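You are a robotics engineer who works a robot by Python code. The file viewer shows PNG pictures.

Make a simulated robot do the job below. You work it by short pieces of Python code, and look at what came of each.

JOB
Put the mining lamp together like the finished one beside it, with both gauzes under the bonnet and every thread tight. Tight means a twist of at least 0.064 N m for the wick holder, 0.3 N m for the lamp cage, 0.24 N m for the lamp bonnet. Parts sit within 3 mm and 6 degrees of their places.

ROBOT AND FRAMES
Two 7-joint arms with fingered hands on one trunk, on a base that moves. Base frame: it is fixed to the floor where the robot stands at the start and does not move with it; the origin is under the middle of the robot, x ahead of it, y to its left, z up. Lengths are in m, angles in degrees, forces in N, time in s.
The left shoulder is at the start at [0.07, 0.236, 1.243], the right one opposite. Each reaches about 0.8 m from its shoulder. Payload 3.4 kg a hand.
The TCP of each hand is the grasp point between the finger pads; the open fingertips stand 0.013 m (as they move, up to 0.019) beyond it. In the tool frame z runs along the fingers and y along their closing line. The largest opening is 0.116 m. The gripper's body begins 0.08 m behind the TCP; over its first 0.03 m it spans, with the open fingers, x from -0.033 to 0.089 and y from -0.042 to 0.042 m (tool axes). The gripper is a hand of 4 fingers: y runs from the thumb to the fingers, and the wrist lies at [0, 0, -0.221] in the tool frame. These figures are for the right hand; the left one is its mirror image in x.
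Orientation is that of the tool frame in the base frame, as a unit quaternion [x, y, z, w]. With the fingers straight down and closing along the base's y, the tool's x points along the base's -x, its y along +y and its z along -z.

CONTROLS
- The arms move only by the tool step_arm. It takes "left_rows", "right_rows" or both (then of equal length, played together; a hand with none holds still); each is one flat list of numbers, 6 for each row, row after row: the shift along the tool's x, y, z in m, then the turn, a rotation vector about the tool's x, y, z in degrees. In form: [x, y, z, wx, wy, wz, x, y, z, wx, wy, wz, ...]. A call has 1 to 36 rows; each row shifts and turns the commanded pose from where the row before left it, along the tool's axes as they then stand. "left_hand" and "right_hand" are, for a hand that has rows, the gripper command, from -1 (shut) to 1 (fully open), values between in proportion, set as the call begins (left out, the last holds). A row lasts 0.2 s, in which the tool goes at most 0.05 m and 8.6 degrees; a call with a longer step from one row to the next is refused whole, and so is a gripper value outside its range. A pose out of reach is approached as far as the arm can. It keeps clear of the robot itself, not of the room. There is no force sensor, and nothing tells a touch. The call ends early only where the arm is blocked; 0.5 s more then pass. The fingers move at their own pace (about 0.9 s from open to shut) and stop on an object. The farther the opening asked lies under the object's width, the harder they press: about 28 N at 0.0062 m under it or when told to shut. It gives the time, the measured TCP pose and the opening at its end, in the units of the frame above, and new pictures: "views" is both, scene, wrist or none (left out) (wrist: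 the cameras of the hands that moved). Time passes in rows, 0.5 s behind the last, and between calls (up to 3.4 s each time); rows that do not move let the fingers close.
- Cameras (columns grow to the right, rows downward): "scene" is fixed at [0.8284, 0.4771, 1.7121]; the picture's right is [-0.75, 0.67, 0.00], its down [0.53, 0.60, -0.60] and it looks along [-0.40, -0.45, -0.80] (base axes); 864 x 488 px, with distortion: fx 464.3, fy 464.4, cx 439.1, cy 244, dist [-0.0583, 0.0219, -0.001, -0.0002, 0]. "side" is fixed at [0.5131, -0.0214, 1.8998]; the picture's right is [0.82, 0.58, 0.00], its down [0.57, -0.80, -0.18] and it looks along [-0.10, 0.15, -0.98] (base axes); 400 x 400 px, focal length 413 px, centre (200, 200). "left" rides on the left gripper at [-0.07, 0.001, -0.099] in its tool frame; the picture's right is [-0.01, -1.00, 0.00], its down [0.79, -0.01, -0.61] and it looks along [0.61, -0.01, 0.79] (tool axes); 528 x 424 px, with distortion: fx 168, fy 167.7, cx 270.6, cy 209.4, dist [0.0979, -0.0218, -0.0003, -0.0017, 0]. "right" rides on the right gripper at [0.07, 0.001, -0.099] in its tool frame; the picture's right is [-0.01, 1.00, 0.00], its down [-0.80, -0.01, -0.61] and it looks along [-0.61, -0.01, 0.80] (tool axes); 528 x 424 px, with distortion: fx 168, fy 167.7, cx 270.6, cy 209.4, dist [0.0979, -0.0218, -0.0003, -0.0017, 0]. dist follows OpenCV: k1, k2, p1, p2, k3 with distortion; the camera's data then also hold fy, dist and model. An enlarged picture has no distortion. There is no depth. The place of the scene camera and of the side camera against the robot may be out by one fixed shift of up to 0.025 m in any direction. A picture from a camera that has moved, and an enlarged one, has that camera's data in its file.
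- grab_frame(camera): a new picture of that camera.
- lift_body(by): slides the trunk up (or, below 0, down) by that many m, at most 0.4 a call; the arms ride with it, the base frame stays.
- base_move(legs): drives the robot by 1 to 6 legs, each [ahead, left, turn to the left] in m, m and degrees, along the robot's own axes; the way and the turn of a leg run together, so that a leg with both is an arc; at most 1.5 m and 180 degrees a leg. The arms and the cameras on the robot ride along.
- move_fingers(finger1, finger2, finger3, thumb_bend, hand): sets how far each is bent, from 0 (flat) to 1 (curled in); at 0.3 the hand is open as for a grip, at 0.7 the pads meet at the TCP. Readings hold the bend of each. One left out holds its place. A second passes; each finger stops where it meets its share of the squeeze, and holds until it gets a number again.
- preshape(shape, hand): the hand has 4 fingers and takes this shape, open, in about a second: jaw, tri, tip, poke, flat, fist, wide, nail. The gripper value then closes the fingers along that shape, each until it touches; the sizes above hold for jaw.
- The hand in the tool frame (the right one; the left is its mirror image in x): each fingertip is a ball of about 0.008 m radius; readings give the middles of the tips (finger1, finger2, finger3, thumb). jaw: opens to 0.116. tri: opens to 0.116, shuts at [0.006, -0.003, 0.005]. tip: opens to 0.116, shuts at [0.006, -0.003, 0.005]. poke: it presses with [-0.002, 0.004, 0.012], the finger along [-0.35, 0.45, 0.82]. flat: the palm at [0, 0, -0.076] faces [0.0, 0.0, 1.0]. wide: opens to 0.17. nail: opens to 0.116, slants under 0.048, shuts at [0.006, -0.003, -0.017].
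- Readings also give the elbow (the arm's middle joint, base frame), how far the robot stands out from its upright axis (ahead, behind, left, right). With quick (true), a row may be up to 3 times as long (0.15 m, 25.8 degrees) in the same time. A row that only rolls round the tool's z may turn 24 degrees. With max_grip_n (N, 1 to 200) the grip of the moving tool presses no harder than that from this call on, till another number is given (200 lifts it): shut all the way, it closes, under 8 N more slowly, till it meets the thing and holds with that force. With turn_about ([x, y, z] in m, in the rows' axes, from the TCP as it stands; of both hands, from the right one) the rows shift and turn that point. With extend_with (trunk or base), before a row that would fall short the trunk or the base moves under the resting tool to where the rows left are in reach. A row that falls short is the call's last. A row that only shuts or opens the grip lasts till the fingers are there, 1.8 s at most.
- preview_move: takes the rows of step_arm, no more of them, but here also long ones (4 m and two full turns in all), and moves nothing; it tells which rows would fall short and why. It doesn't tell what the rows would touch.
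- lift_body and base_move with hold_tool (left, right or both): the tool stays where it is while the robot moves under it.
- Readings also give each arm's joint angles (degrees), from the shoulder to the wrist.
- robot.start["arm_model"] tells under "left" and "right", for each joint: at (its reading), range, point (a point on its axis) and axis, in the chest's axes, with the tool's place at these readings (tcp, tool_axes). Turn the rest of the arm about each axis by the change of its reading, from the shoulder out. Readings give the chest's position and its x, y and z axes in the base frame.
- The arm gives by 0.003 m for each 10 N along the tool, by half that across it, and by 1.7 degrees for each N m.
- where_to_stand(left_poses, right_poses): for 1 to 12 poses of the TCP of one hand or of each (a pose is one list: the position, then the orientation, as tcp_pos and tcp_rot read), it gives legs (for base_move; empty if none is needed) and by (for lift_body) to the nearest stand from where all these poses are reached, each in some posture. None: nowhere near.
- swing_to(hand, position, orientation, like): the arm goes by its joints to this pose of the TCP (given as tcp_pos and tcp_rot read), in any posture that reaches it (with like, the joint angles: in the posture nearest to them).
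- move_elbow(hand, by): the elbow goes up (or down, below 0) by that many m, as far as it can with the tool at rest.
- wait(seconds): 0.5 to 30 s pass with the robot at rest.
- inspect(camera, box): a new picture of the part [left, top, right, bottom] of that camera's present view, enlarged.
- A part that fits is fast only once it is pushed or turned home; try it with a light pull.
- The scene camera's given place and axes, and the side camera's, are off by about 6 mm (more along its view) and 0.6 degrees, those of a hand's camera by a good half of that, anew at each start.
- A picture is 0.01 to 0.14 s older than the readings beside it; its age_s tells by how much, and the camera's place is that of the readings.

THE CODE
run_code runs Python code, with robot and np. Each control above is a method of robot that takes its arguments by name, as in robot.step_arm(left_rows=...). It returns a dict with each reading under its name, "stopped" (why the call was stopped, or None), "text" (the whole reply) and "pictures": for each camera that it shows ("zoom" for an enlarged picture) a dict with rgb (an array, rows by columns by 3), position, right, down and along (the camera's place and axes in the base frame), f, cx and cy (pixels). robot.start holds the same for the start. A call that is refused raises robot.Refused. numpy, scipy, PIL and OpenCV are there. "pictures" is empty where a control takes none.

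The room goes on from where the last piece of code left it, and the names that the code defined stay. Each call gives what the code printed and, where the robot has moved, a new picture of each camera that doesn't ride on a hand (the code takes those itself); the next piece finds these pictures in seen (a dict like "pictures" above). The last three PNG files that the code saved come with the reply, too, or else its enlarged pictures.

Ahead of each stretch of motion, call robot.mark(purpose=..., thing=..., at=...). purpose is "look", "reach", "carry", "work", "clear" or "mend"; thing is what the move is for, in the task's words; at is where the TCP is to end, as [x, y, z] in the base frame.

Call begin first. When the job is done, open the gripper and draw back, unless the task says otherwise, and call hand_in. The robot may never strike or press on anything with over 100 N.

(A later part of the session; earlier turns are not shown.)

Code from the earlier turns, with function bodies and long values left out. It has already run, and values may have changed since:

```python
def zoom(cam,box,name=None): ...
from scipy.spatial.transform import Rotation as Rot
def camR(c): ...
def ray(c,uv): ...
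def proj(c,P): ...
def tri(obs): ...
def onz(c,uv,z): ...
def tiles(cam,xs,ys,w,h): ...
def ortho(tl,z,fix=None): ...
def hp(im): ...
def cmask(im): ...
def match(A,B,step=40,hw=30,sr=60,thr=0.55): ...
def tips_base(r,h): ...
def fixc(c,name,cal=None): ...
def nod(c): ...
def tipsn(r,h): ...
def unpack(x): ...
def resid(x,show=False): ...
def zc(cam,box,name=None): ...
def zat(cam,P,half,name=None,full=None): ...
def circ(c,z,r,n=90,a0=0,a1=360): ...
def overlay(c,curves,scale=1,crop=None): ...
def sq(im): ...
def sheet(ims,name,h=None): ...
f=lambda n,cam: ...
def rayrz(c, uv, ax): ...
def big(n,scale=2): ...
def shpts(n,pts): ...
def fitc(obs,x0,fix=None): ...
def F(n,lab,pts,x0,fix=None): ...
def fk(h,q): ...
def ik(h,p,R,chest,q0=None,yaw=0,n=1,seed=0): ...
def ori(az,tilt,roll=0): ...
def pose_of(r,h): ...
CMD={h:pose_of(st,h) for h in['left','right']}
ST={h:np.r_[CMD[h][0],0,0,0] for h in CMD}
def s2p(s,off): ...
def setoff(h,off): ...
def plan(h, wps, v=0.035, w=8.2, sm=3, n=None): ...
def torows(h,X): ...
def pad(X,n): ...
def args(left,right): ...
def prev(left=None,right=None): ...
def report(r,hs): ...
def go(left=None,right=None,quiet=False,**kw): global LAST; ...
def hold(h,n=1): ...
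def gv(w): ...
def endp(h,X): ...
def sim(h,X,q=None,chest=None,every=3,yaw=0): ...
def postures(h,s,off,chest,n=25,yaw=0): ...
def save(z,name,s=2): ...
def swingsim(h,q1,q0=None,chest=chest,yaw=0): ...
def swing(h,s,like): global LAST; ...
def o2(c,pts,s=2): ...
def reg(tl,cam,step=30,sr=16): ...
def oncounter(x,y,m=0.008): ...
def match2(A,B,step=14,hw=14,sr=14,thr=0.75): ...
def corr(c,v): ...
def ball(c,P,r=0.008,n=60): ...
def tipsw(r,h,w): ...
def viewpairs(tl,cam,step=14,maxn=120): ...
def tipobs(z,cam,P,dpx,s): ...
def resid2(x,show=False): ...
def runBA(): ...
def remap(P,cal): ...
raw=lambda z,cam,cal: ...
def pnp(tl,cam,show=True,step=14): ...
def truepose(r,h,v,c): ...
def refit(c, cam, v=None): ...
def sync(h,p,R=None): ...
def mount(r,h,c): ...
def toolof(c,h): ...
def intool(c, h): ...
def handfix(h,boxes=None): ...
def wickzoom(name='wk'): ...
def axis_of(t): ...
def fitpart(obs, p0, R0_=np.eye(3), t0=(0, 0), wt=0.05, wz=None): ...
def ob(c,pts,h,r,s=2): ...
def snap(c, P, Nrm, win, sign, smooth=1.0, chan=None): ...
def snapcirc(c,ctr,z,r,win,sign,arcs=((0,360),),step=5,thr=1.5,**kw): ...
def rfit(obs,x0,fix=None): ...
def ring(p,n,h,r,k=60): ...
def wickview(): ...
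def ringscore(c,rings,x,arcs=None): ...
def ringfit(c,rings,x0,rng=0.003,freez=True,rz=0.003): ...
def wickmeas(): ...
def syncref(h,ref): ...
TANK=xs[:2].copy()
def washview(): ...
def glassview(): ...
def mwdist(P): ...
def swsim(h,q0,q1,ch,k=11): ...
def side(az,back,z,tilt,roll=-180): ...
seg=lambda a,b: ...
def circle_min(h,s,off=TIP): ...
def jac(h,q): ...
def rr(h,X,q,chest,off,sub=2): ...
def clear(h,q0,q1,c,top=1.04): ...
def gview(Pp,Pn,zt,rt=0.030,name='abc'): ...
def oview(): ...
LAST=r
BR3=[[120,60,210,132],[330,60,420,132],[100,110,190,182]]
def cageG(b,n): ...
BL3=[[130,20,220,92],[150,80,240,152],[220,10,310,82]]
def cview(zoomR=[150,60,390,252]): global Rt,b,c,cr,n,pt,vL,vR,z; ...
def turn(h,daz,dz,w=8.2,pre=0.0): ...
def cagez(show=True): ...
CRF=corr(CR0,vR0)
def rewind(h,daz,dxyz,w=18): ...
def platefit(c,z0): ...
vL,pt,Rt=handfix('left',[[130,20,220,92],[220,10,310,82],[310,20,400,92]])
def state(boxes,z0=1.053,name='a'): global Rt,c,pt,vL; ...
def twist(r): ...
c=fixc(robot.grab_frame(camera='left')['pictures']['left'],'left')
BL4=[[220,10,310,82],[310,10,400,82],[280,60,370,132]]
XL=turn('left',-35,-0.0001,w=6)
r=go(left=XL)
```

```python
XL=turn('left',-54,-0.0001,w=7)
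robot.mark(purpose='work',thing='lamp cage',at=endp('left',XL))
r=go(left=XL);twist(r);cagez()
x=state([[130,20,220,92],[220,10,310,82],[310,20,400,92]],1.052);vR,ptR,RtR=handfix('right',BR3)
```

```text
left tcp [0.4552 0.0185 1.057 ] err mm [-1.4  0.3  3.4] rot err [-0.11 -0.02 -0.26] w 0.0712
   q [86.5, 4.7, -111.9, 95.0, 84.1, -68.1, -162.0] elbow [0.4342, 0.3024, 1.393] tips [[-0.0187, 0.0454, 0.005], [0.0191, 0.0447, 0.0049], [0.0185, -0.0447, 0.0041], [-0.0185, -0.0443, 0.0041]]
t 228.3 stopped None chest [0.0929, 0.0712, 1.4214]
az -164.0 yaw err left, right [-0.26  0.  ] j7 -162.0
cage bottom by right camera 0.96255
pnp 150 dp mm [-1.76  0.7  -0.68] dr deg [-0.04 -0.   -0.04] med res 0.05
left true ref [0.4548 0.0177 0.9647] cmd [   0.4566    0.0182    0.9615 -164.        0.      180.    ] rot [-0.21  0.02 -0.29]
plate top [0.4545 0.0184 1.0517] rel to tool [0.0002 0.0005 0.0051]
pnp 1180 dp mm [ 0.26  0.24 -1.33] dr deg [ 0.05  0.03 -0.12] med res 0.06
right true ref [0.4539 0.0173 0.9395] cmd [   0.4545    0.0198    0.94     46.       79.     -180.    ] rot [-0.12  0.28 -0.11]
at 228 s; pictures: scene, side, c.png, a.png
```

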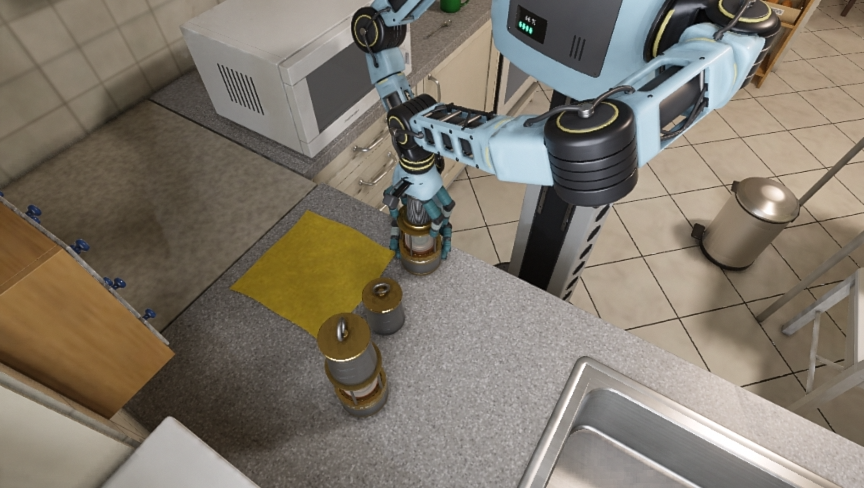

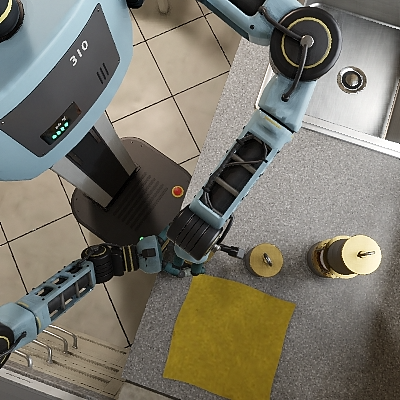

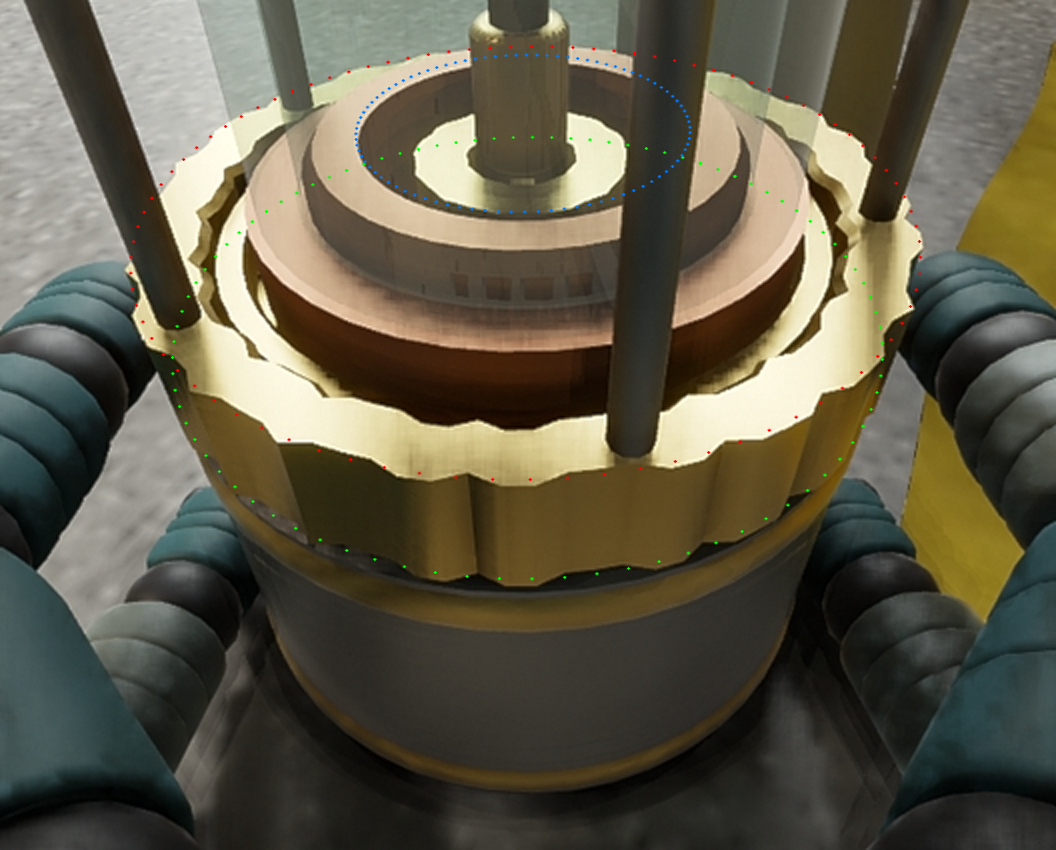

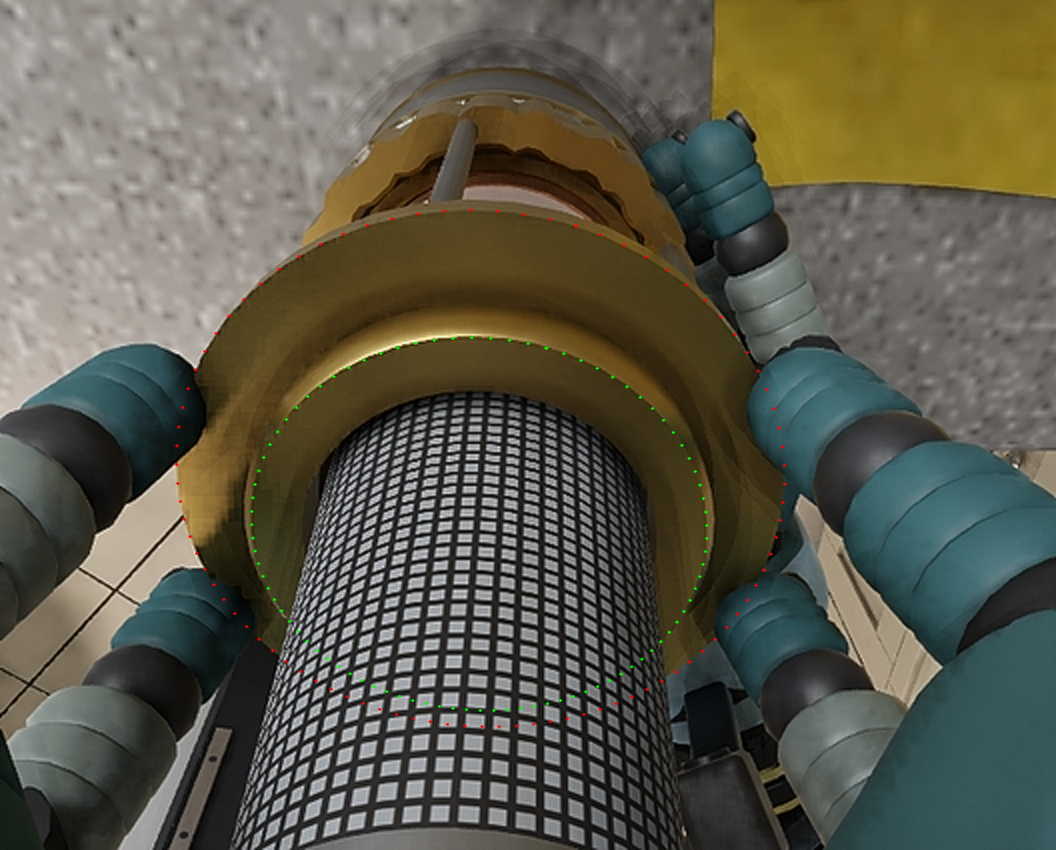

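```python
s=ST['left'];XL=rewind('left',324,[0.4566-s[0],0.0184-s[1],0.9611-s[2]])
robot.mark(purpose='work',thing='lamp cage',at=endp('left',XL))
r=go(left=XL,left_hand=gv(0.095),quick=True)
r=go(left=hold('left',3),left_hand=-1,max_grip_n=16);twist(r)
x=state(BL3,1.052);cagez();vR,ptR,RtR=handfix('right',BR3)
```

```text
left tcp [0.4548 0.0201 1.0559] err mm [-1.8  1.7  2.7] rot err [ 0.08  0.45 -0.51] w 0.0959
   q [71.4, 8.5, -97.4, 94.4, 71.0, -81.6, 158.2] elbow [0.4179, 0.3186, 1.3316] tips [[-0.0191, 0.0564, 0.0046], [0.0194, 0.0556, 0.0051], [0.0181, -0.0561, 0.0048], [-0.0184, -0.0559, 0.0049]]
t 233.8 stopped None chest [0.0922, 0.0698, 1.4233]
left tcp [0.4542 0.0184 1.0551] err mm [-2.4  0.   1.9] rot err [-0.03  0.47 -0.62] w 0.0725
   q [71.4, 8.4, -97.4, 94.4, 71.0, -81.6, 158.0] elbow [0.4179, 0.3186, 1.3316] tips [[-0.0186, 0.0454, 0.0054], [0.019, 0.045, 0.0048], [0.0191, -0.0453, 0.005], [-0.0185, -0.0438, 0.0042]]
t 235.7 stopped None chest [0.0921, 0.0693, 1.4232]
az 160.0 yaw err left, right [-0.62  0.07] j7 158.0
pnp 255 dp mm [-1.15  1.15 -1.01] dr deg [-0.03  0.02 -0.  ] med res 0.05
left true ref [0.4535 0.0178 0.9644] cmd [  0.4566   0.0184   0.9611 160.       0.     180.    ] rot [-0.12  0.49 -0.75]
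plate top [0.4546 0.0183 1.0519] rel to tool [-0.0002  0.0004  0.0046]
cage bottom by right camera 0.9627
pnp 1184 dp mm [ 0.29  0.22 -1.26] dr deg [ 0.05  0.03 -0.13] med res 0.06
right true ref [0.4538 0.0172 0.9395] cmd [   0.4545    0.0198    0.94     46.       79.     -180.    ] rot [-0.1   0.26 -0.07]
at 236 s; pictures: scene, side, a.png, c.png
```

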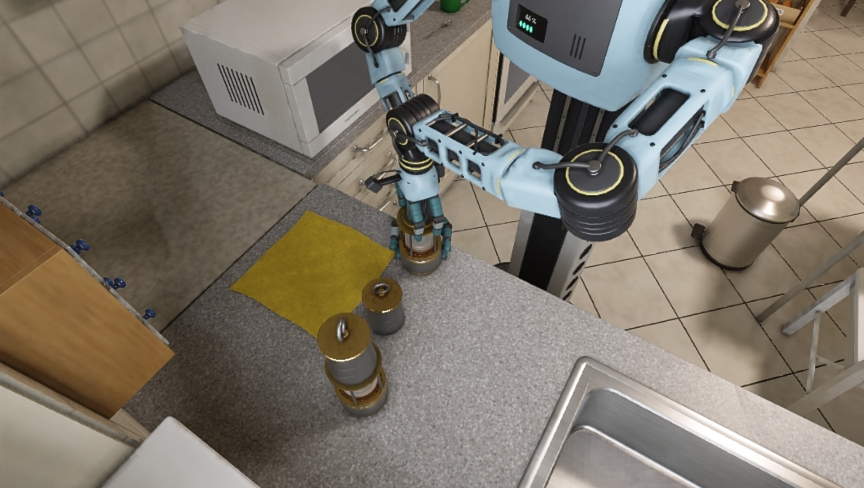

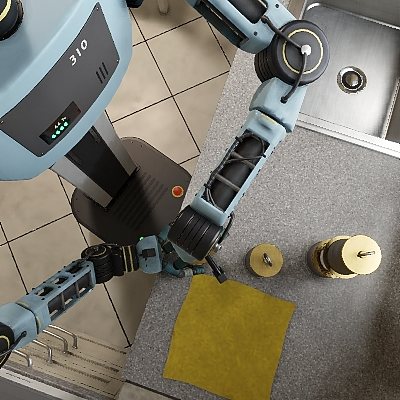

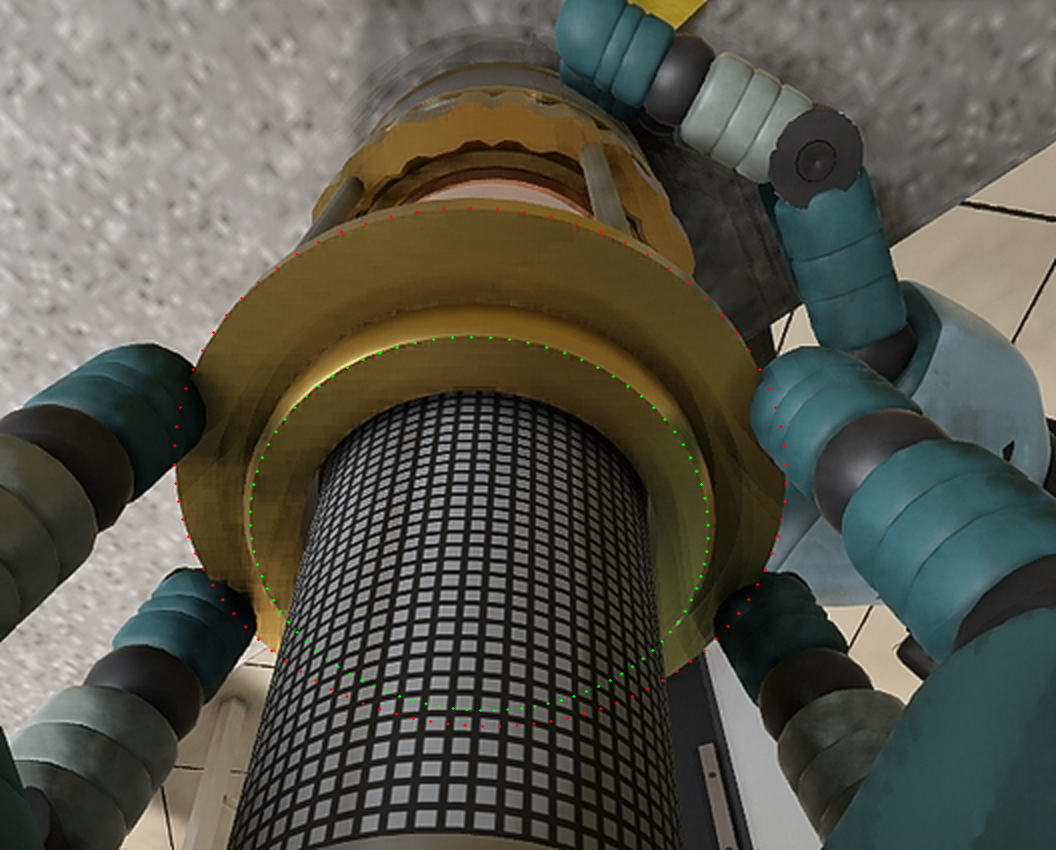

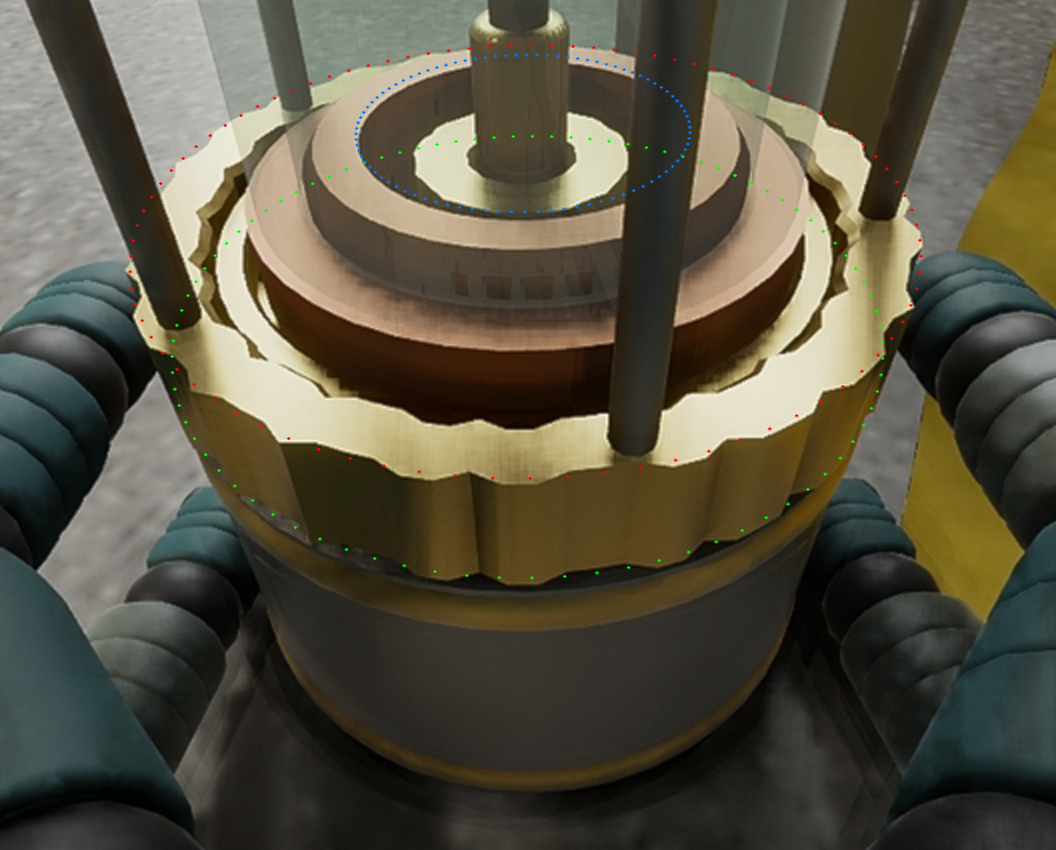

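```python
z=zat('scene',(*TANK,1.115),0.04);save(overlay(z,[circ(TANK,1.1243,0.0195)],1.5),'a',1)
c=fixc(zoom('left',[170,200,370,360]),'left');save(overlay(corr(c,vL),[circ(x[:2],1.1243,0.0195)],2),'b',1)
```

```text
at 236 s; pictures: a.png, b.png
```

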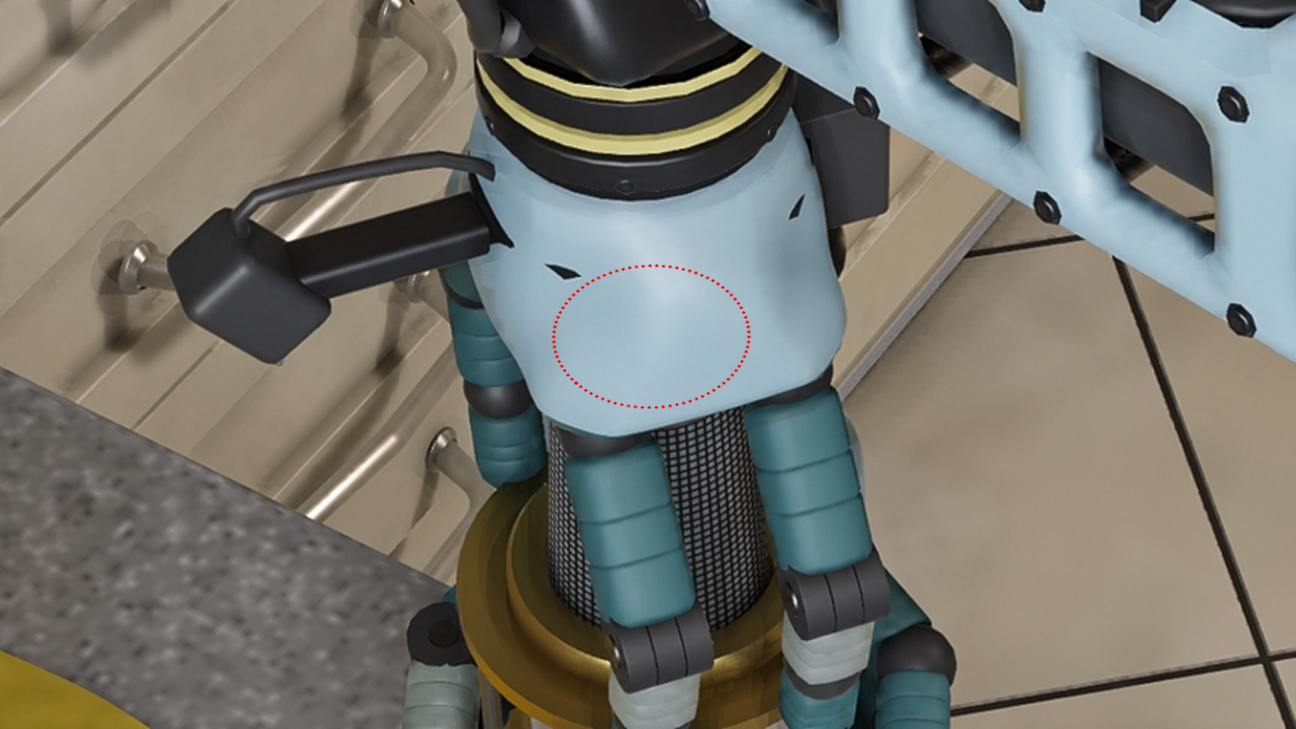

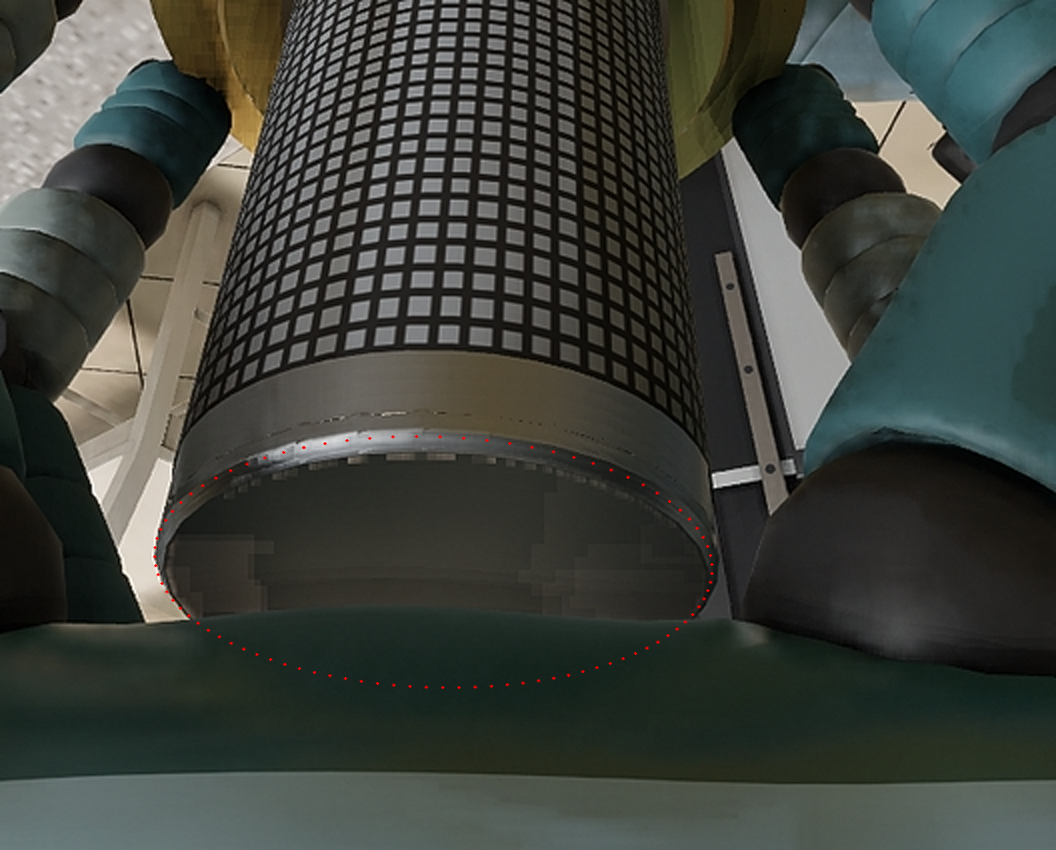

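```python
XL=turn('left',-40,0.0005,w=6,pre=-0.001)
robot.mark(purpose='work',thing='lamp cage',at=endp('left',XL))
r=go(left=XL);twist(r);cagez()
x=state([[130,20,220,92],[100,80,190,152],[120,130,200,194]],1.052);vR,ptR,RtR=handfix('right',BR3)
```

```text
left tcp [0.4546 0.0189 1.0568] err mm [-2.   0.5  2.1] rot err [-0.03  0.41 -0.  ] w 0.0722
   q [74.6, 7.9, -100.2, 94.5, 73.8, -79.2, 119.5] elbow [0.422, 0.3166, 1.3428] tips [[-0.0186, 0.0454, 0.0054], [0.019, 0.045, 0.0048], [0.0191, -0.0453, 0.005], [-0.0185, -0.0438, 0.0042]]
t 238.0 stopped None chest [0.0932, 0.0694, 1.4219]
az 120.0 yaw err left, right [-0.    0.07] j7 119.5
cage bottom by right camera 0.96245
pnp 42 dp mm [ 0.89  0.62 -0.31] dr deg [ 0.    0.01 -0.03] med res 0.11
left true ref [0.4531 0.0182 0.9649] cmd [  0.4566   0.0184   0.9626 120.       0.     180.    ] rot [-0.07  0.51 -0.08]
plate top [0.4544 0.0182 1.0517] rel to tool [-0.0003  0.0003  0.0053]
pnp 1159 dp mm [ 0.26  0.2  -1.3 ] dr deg [ 0.05  0.04 -0.12] med res 0.05
right true ref [0.4539 0.0174 0.9395] cmd [   0.4545    0.0198    0.94     46.       79.     -180.    ] rot [-0.12  0.28 -0.1 ]
at 238 s; pictures: scene, side, c.png, a.png
```

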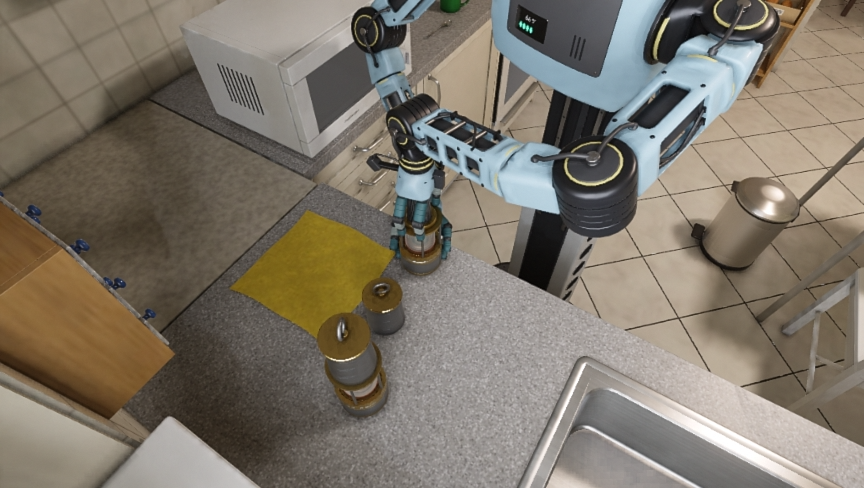

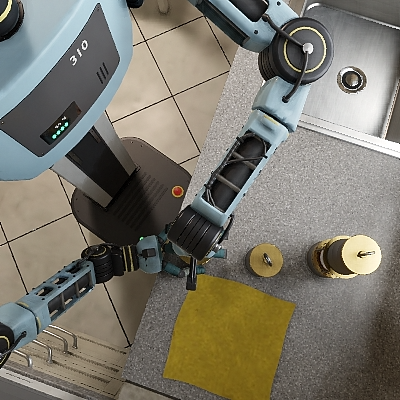

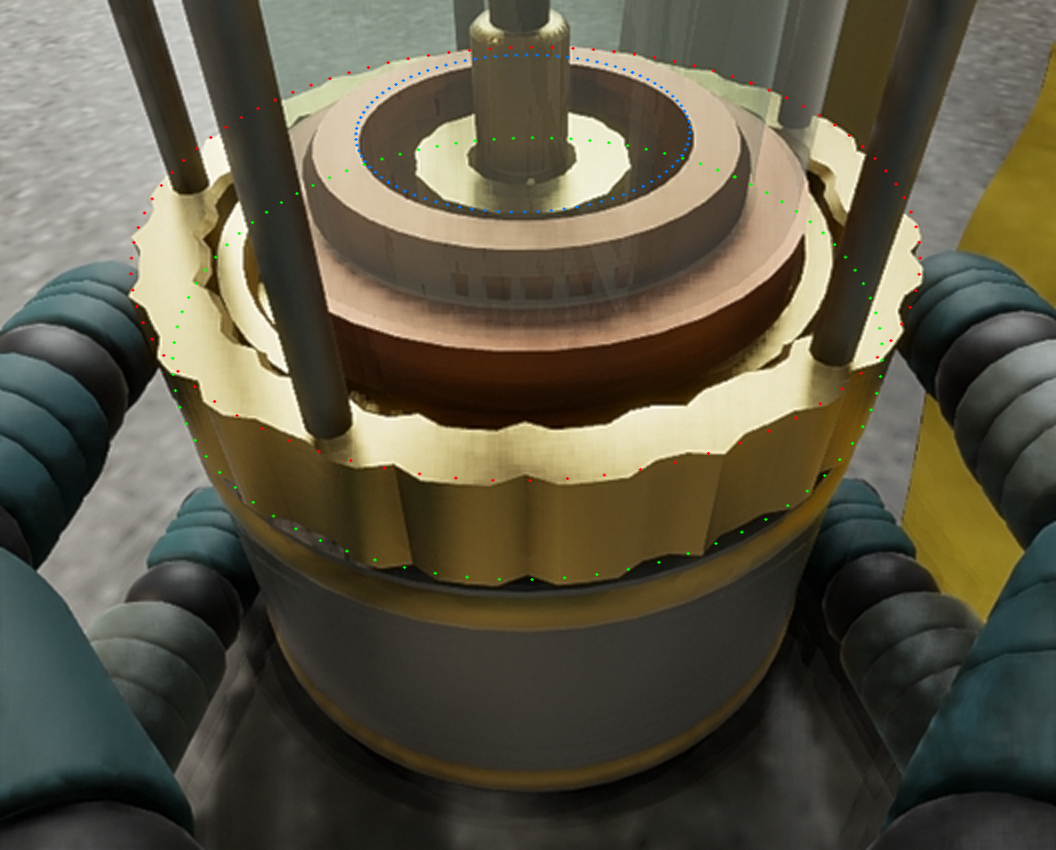

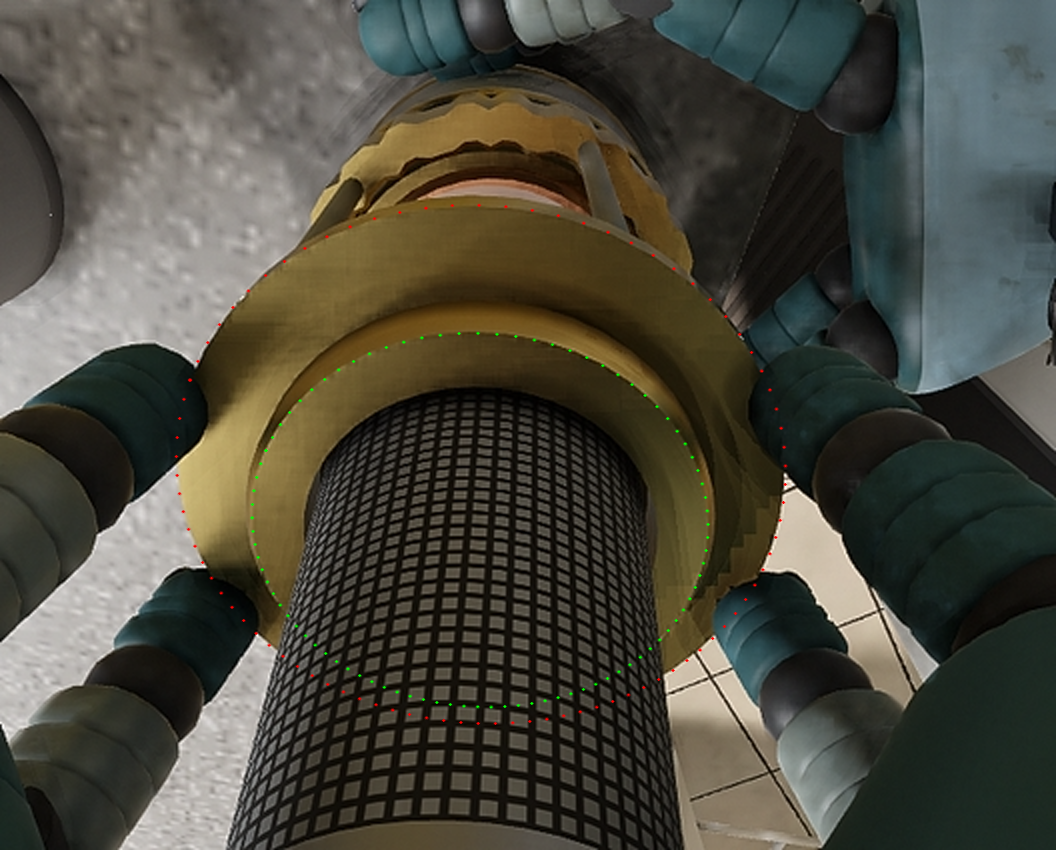

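```python
XL=turn('left',-30,-0.0001,w=6)
robot.mark(purpose='work',thing='lamp cage',at=endp('left',XL))
r=go(left=XL);twist(r);cagez()
c=fixc(zoom('left',[160,90,380,266]),'left');save(c,'a',2);vR,ptR,RtR=handfix('right',BR3)
```

```text
left tcp [0.4543 0.018  1.0614] err mm [-2.3 -0.4  6.8] rot err [0.   0.16 0.  ] w 0.0584
   q [76.6, 7.6, -101.8, 94.6, 75.5, -77.8, 89.8] elbow [0.4247, 0.3173, 1.3533] tips [[-0.0191, 0.0371, 0.005], [0.019, 0.0366, 0.0046], [0.0186, -0.0382, 0.0055], [-0.0184, -0.0373, 0.0039]]
t 239.7 stopped None chest [0.0914, 0.0697, 1.4242]
az 90.0 yaw err left, right [0.   0.07] j7 89.8
cage bottom by right camera 0.9619
pnp 1001 dp mm [ 0.96 -0.52 -1.08] dr deg [-0.1  -0.05 -0.07] med res 0.05
right true ref [0.4534 0.0174 0.9395] cmd [   0.4545    0.0198    0.94     46.       79.     -180.    ] rot [-0.1   0.24 -0.16]
at 240 s; pictures: scene, side, c.png, a.png
```

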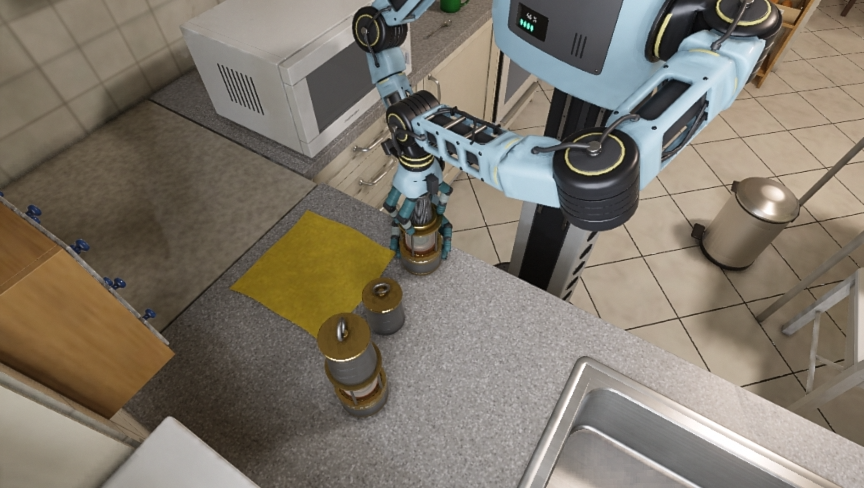

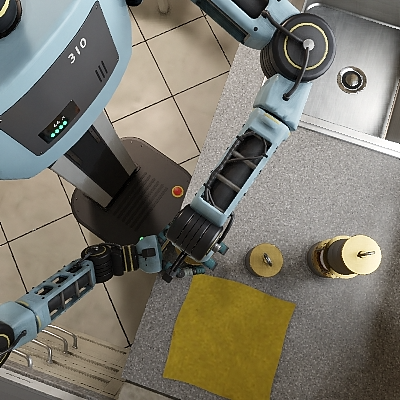

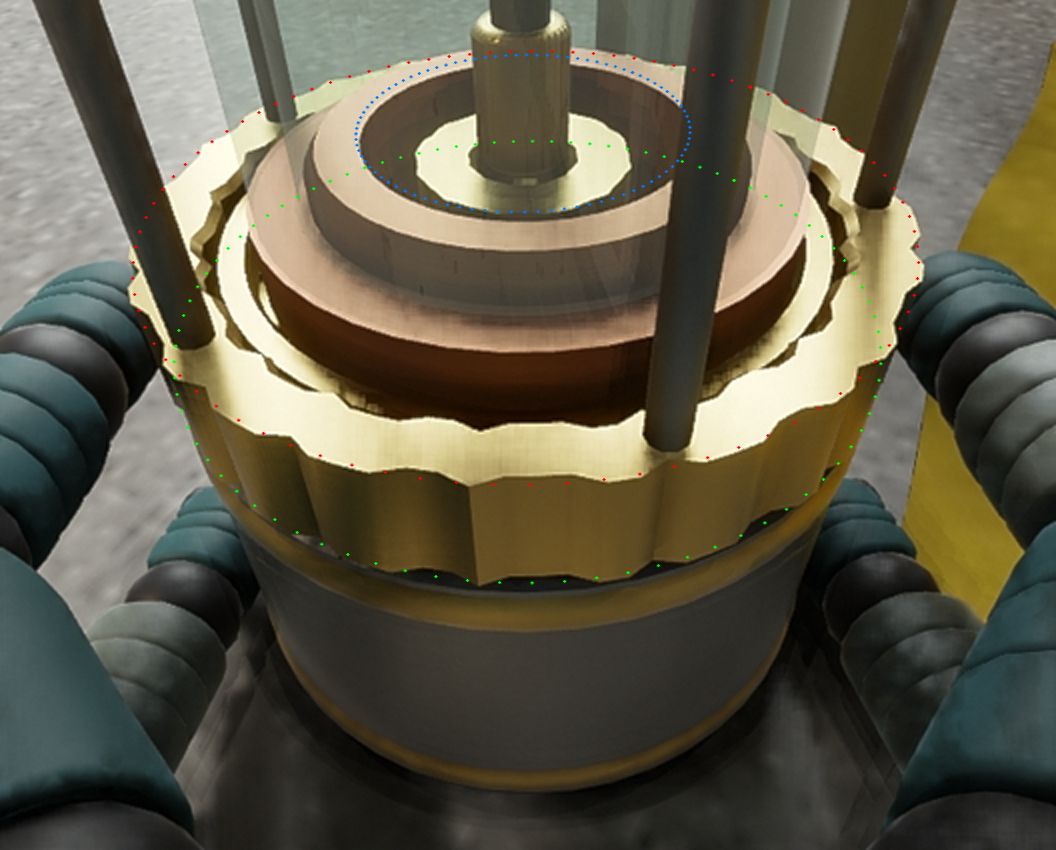

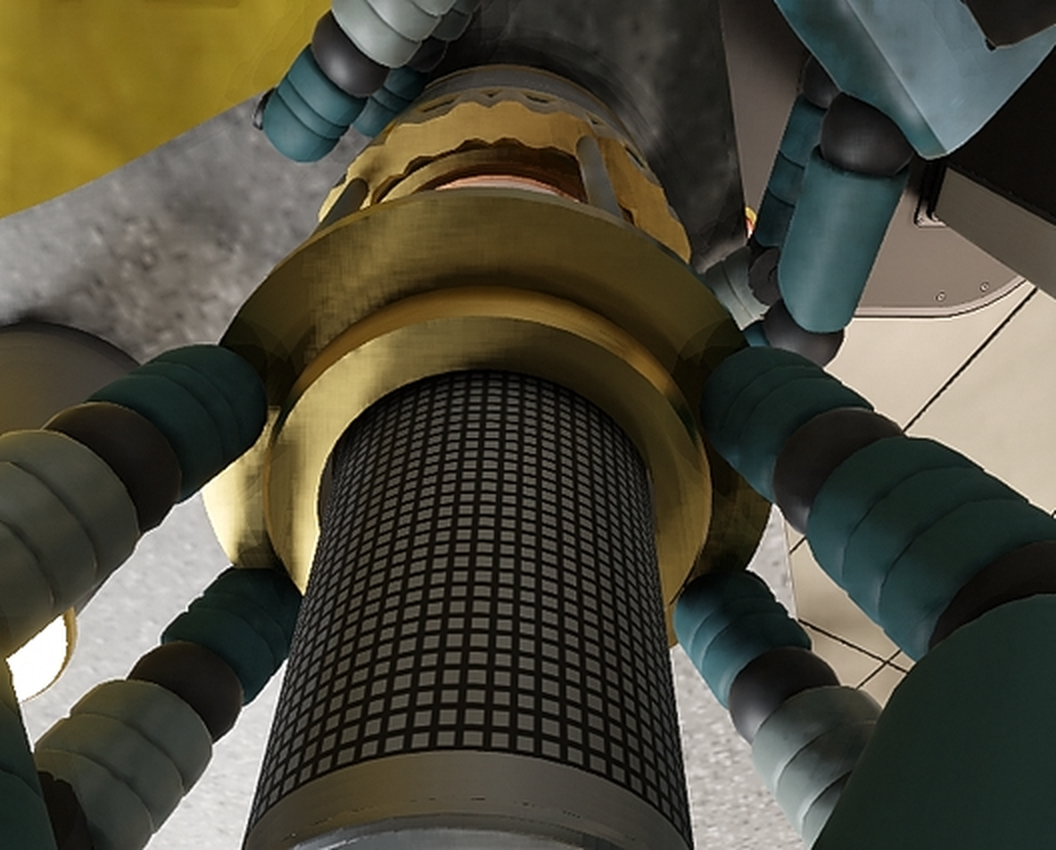

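```python
def barang(pts):
    o=[]
    for uv in pts:
        P=np.ravel(onz(CRF,np.array(uv,float)/2,0.9765));o.append(np.degrees(np.arctan2(P[1]-0.0184,P[0]-0.4544))%72)
    return np.round(o,1)
print('az160',barang([(632,449),(180,322),(880,213),(296,104)]))
print('az120',barang([(328,432),(833,358),(190,187),(795,122)]))
print('az 90',barang([(668,445),(192,342),(875,203),(280,118)]))
z=zat('scene',(*TANK,1.03),0.07);save(z,'b',1.5)
```

```text
az160 [22.1 25.1 21.7 24.9]
az120 [57.6 54.2 58.7 55.1]
az 90 [26.4 30.3 24.8 30.9]
at 240 s; pictures: b.png
```

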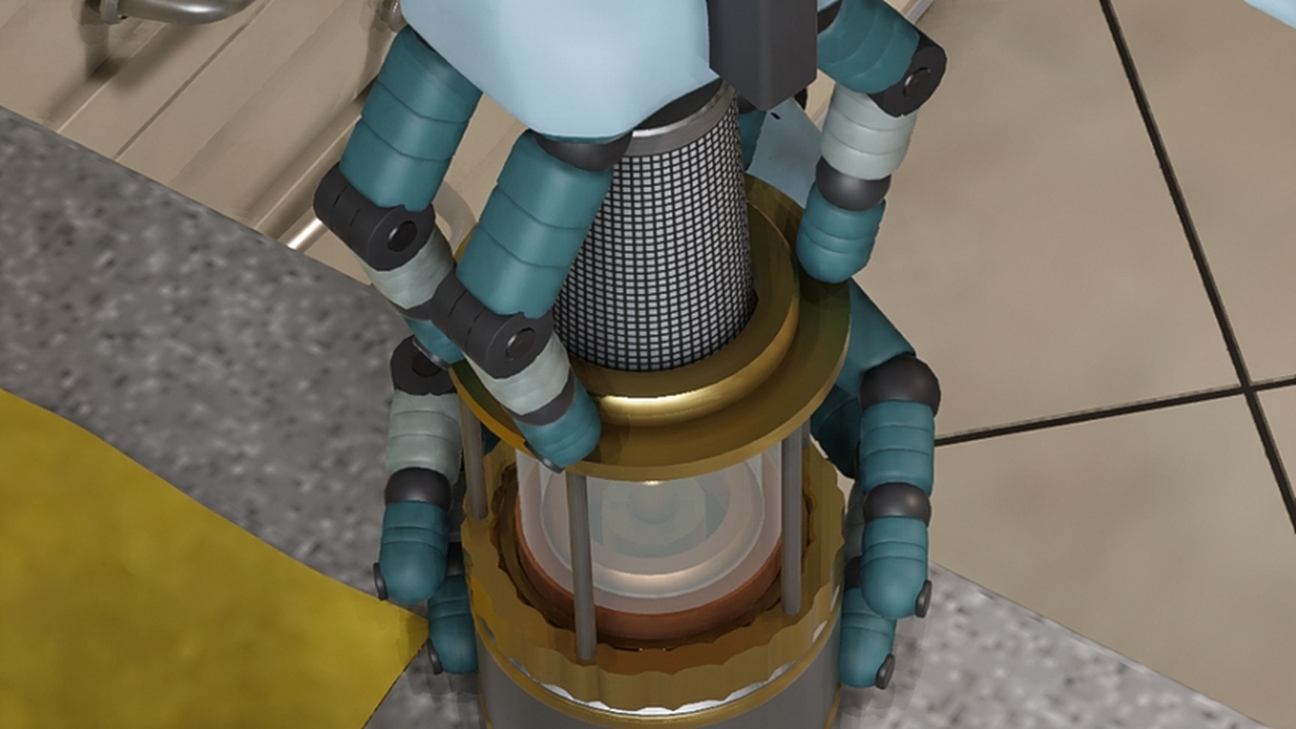

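```python
XL=turn('left',-30,0.0,w=6)
robot.mark(purpose='work',thing='lamp cage',at=endp('left',XL))
r=go(left=XL);twist(r);cagez()
c=fixc(zoom('left',[160,90,380,266]),'left');save(c,'a',2);vR,ptR,RtR=handfix('right',BR3)
```

```text
left tcp [0.4541 0.0179 1.0613] err mm [-2.5 -0.5  6.7] rot err [0.08 0.31 0.41] w 0.0584
   q [77.7, 7.3, -102.8, 94.5, 76.5, -76.9, 60.6] elbow [0.4273, 0.3161, 1.3586] tips [[-0.0191, 0.0371, 0.005], [0.019, 0.0366, 0.0046], [0.0186, -0.0382, 0.0055], [-0.0184, -0.0373, 0.0039]]
t 241.5 stopped None chest [0.091, 0.0696, 1.4242]
az 60.0 yaw err left, right [0.41 0.  ] j7 60.6
cage bottom by right camera 0.96215
pnp 929 dp mm [ 0.9  -0.6  -1.02] dr deg [-0.1  -0.06 -0.07] med res 0.05
right true ref [0.4534 0.0174 0.9395] cmd [   0.4545    0.0198    0.94     46.       79.     -180.    ] rot [-0.1   0.24 -0.22]
at 242 s; pictures: scene, side, c.png, a.png
```

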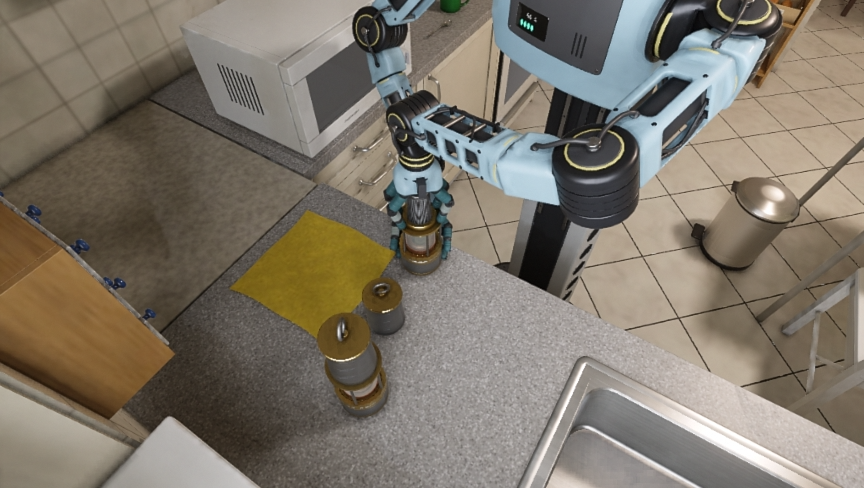

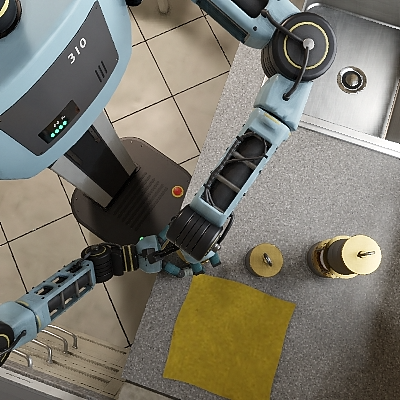

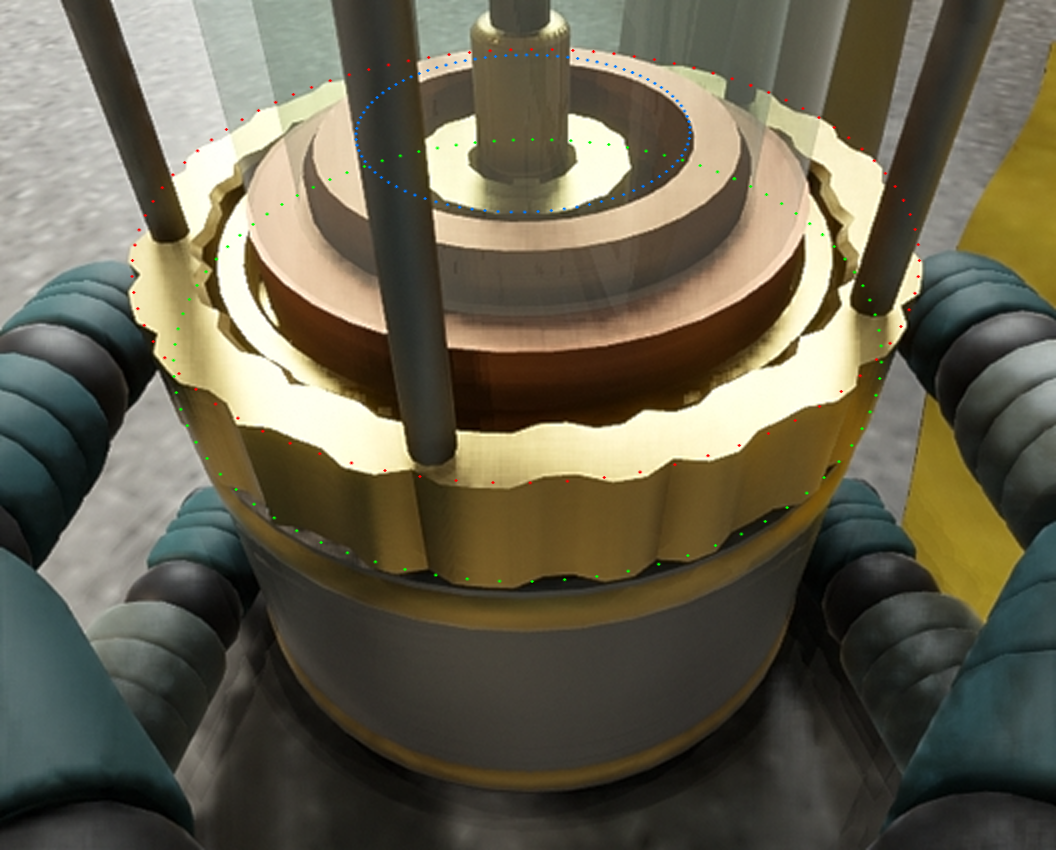

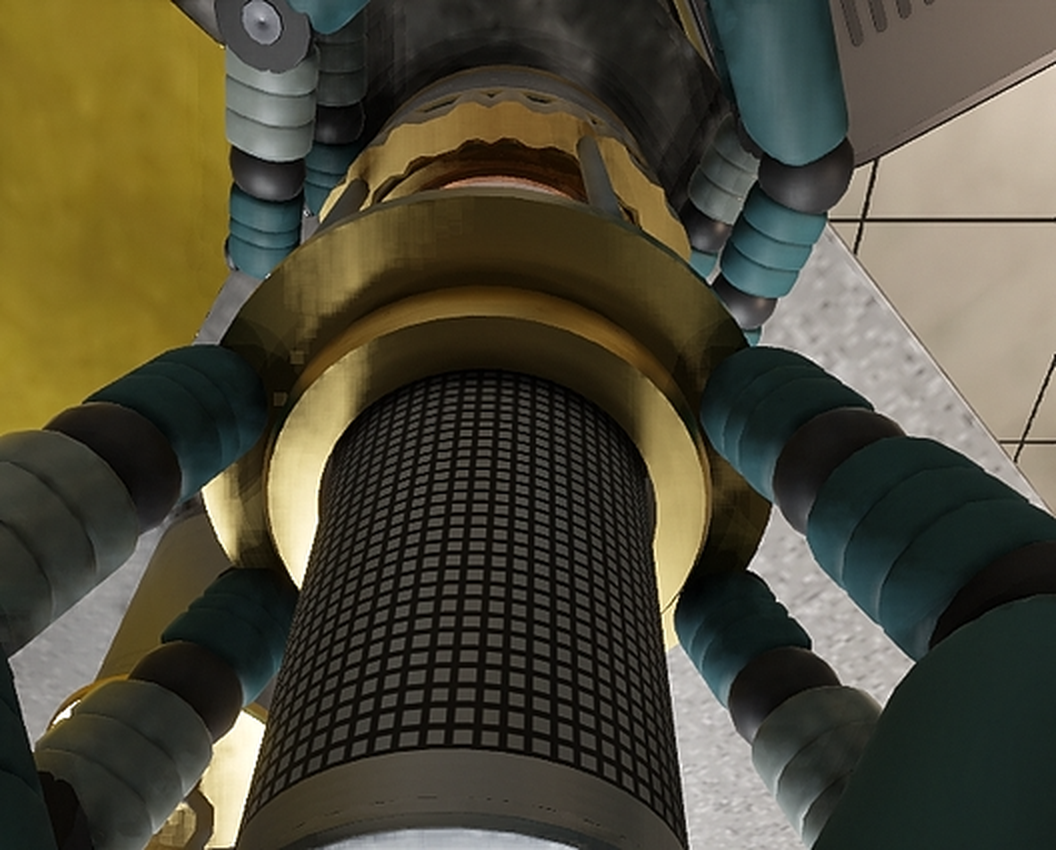

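```python
print('az 60',barang([(432,458),(873,308),(168,236)]))
XL=turn('left',-20,0.0,w=5)
robot.mark(purpose='work',thing='lamp cage',at=endp('left',XL))
r=go(left=XL);twist(r);cagez()
c=fixc(zoom('left',[160,90,380,266]),'left');save(c,'a',2);vR,ptR,RtR=handfix('right',BR3)
```

```text
az 60 [70.9 67.5  1.8]
left tcp [0.4546 0.0181 1.0613] err mm [-2.  -0.3  6.7] rot err [0.07 0.15 0.86] w 0.0586
   q [79.9, 6.8, -104.3, 94.7, 78.6, -75.6, 41.4] elbow [0.4291, 0.3136, 1.3616] tips [[-0.0191, 0.0361, 0.0047], [0.019, 0.0366, 0.0046], [0.0186, -0.0382, 0.0055], [-0.0184, -0.0384, 0.0045]]
t 243.1 stopped None chest [0.092, 0.0708, 1.4191]
az 40.0 yaw err left, right [ 0.86 -0.29] j7 41.4
cage bottom by right camera 0.96275
pnp 1269 dp mm [0.65 0.06 0.75] dr deg [ 0.01  0.   -0.04] med res 0.06
right true ref [0.4533 0.0174 0.9396] cmd [   0.4545    0.0198    0.94     46.       79.     -180.    ] rot [-0.13  0.29 -0.51]
at 243 s; pictures: scene, side, c.png, a.png
```

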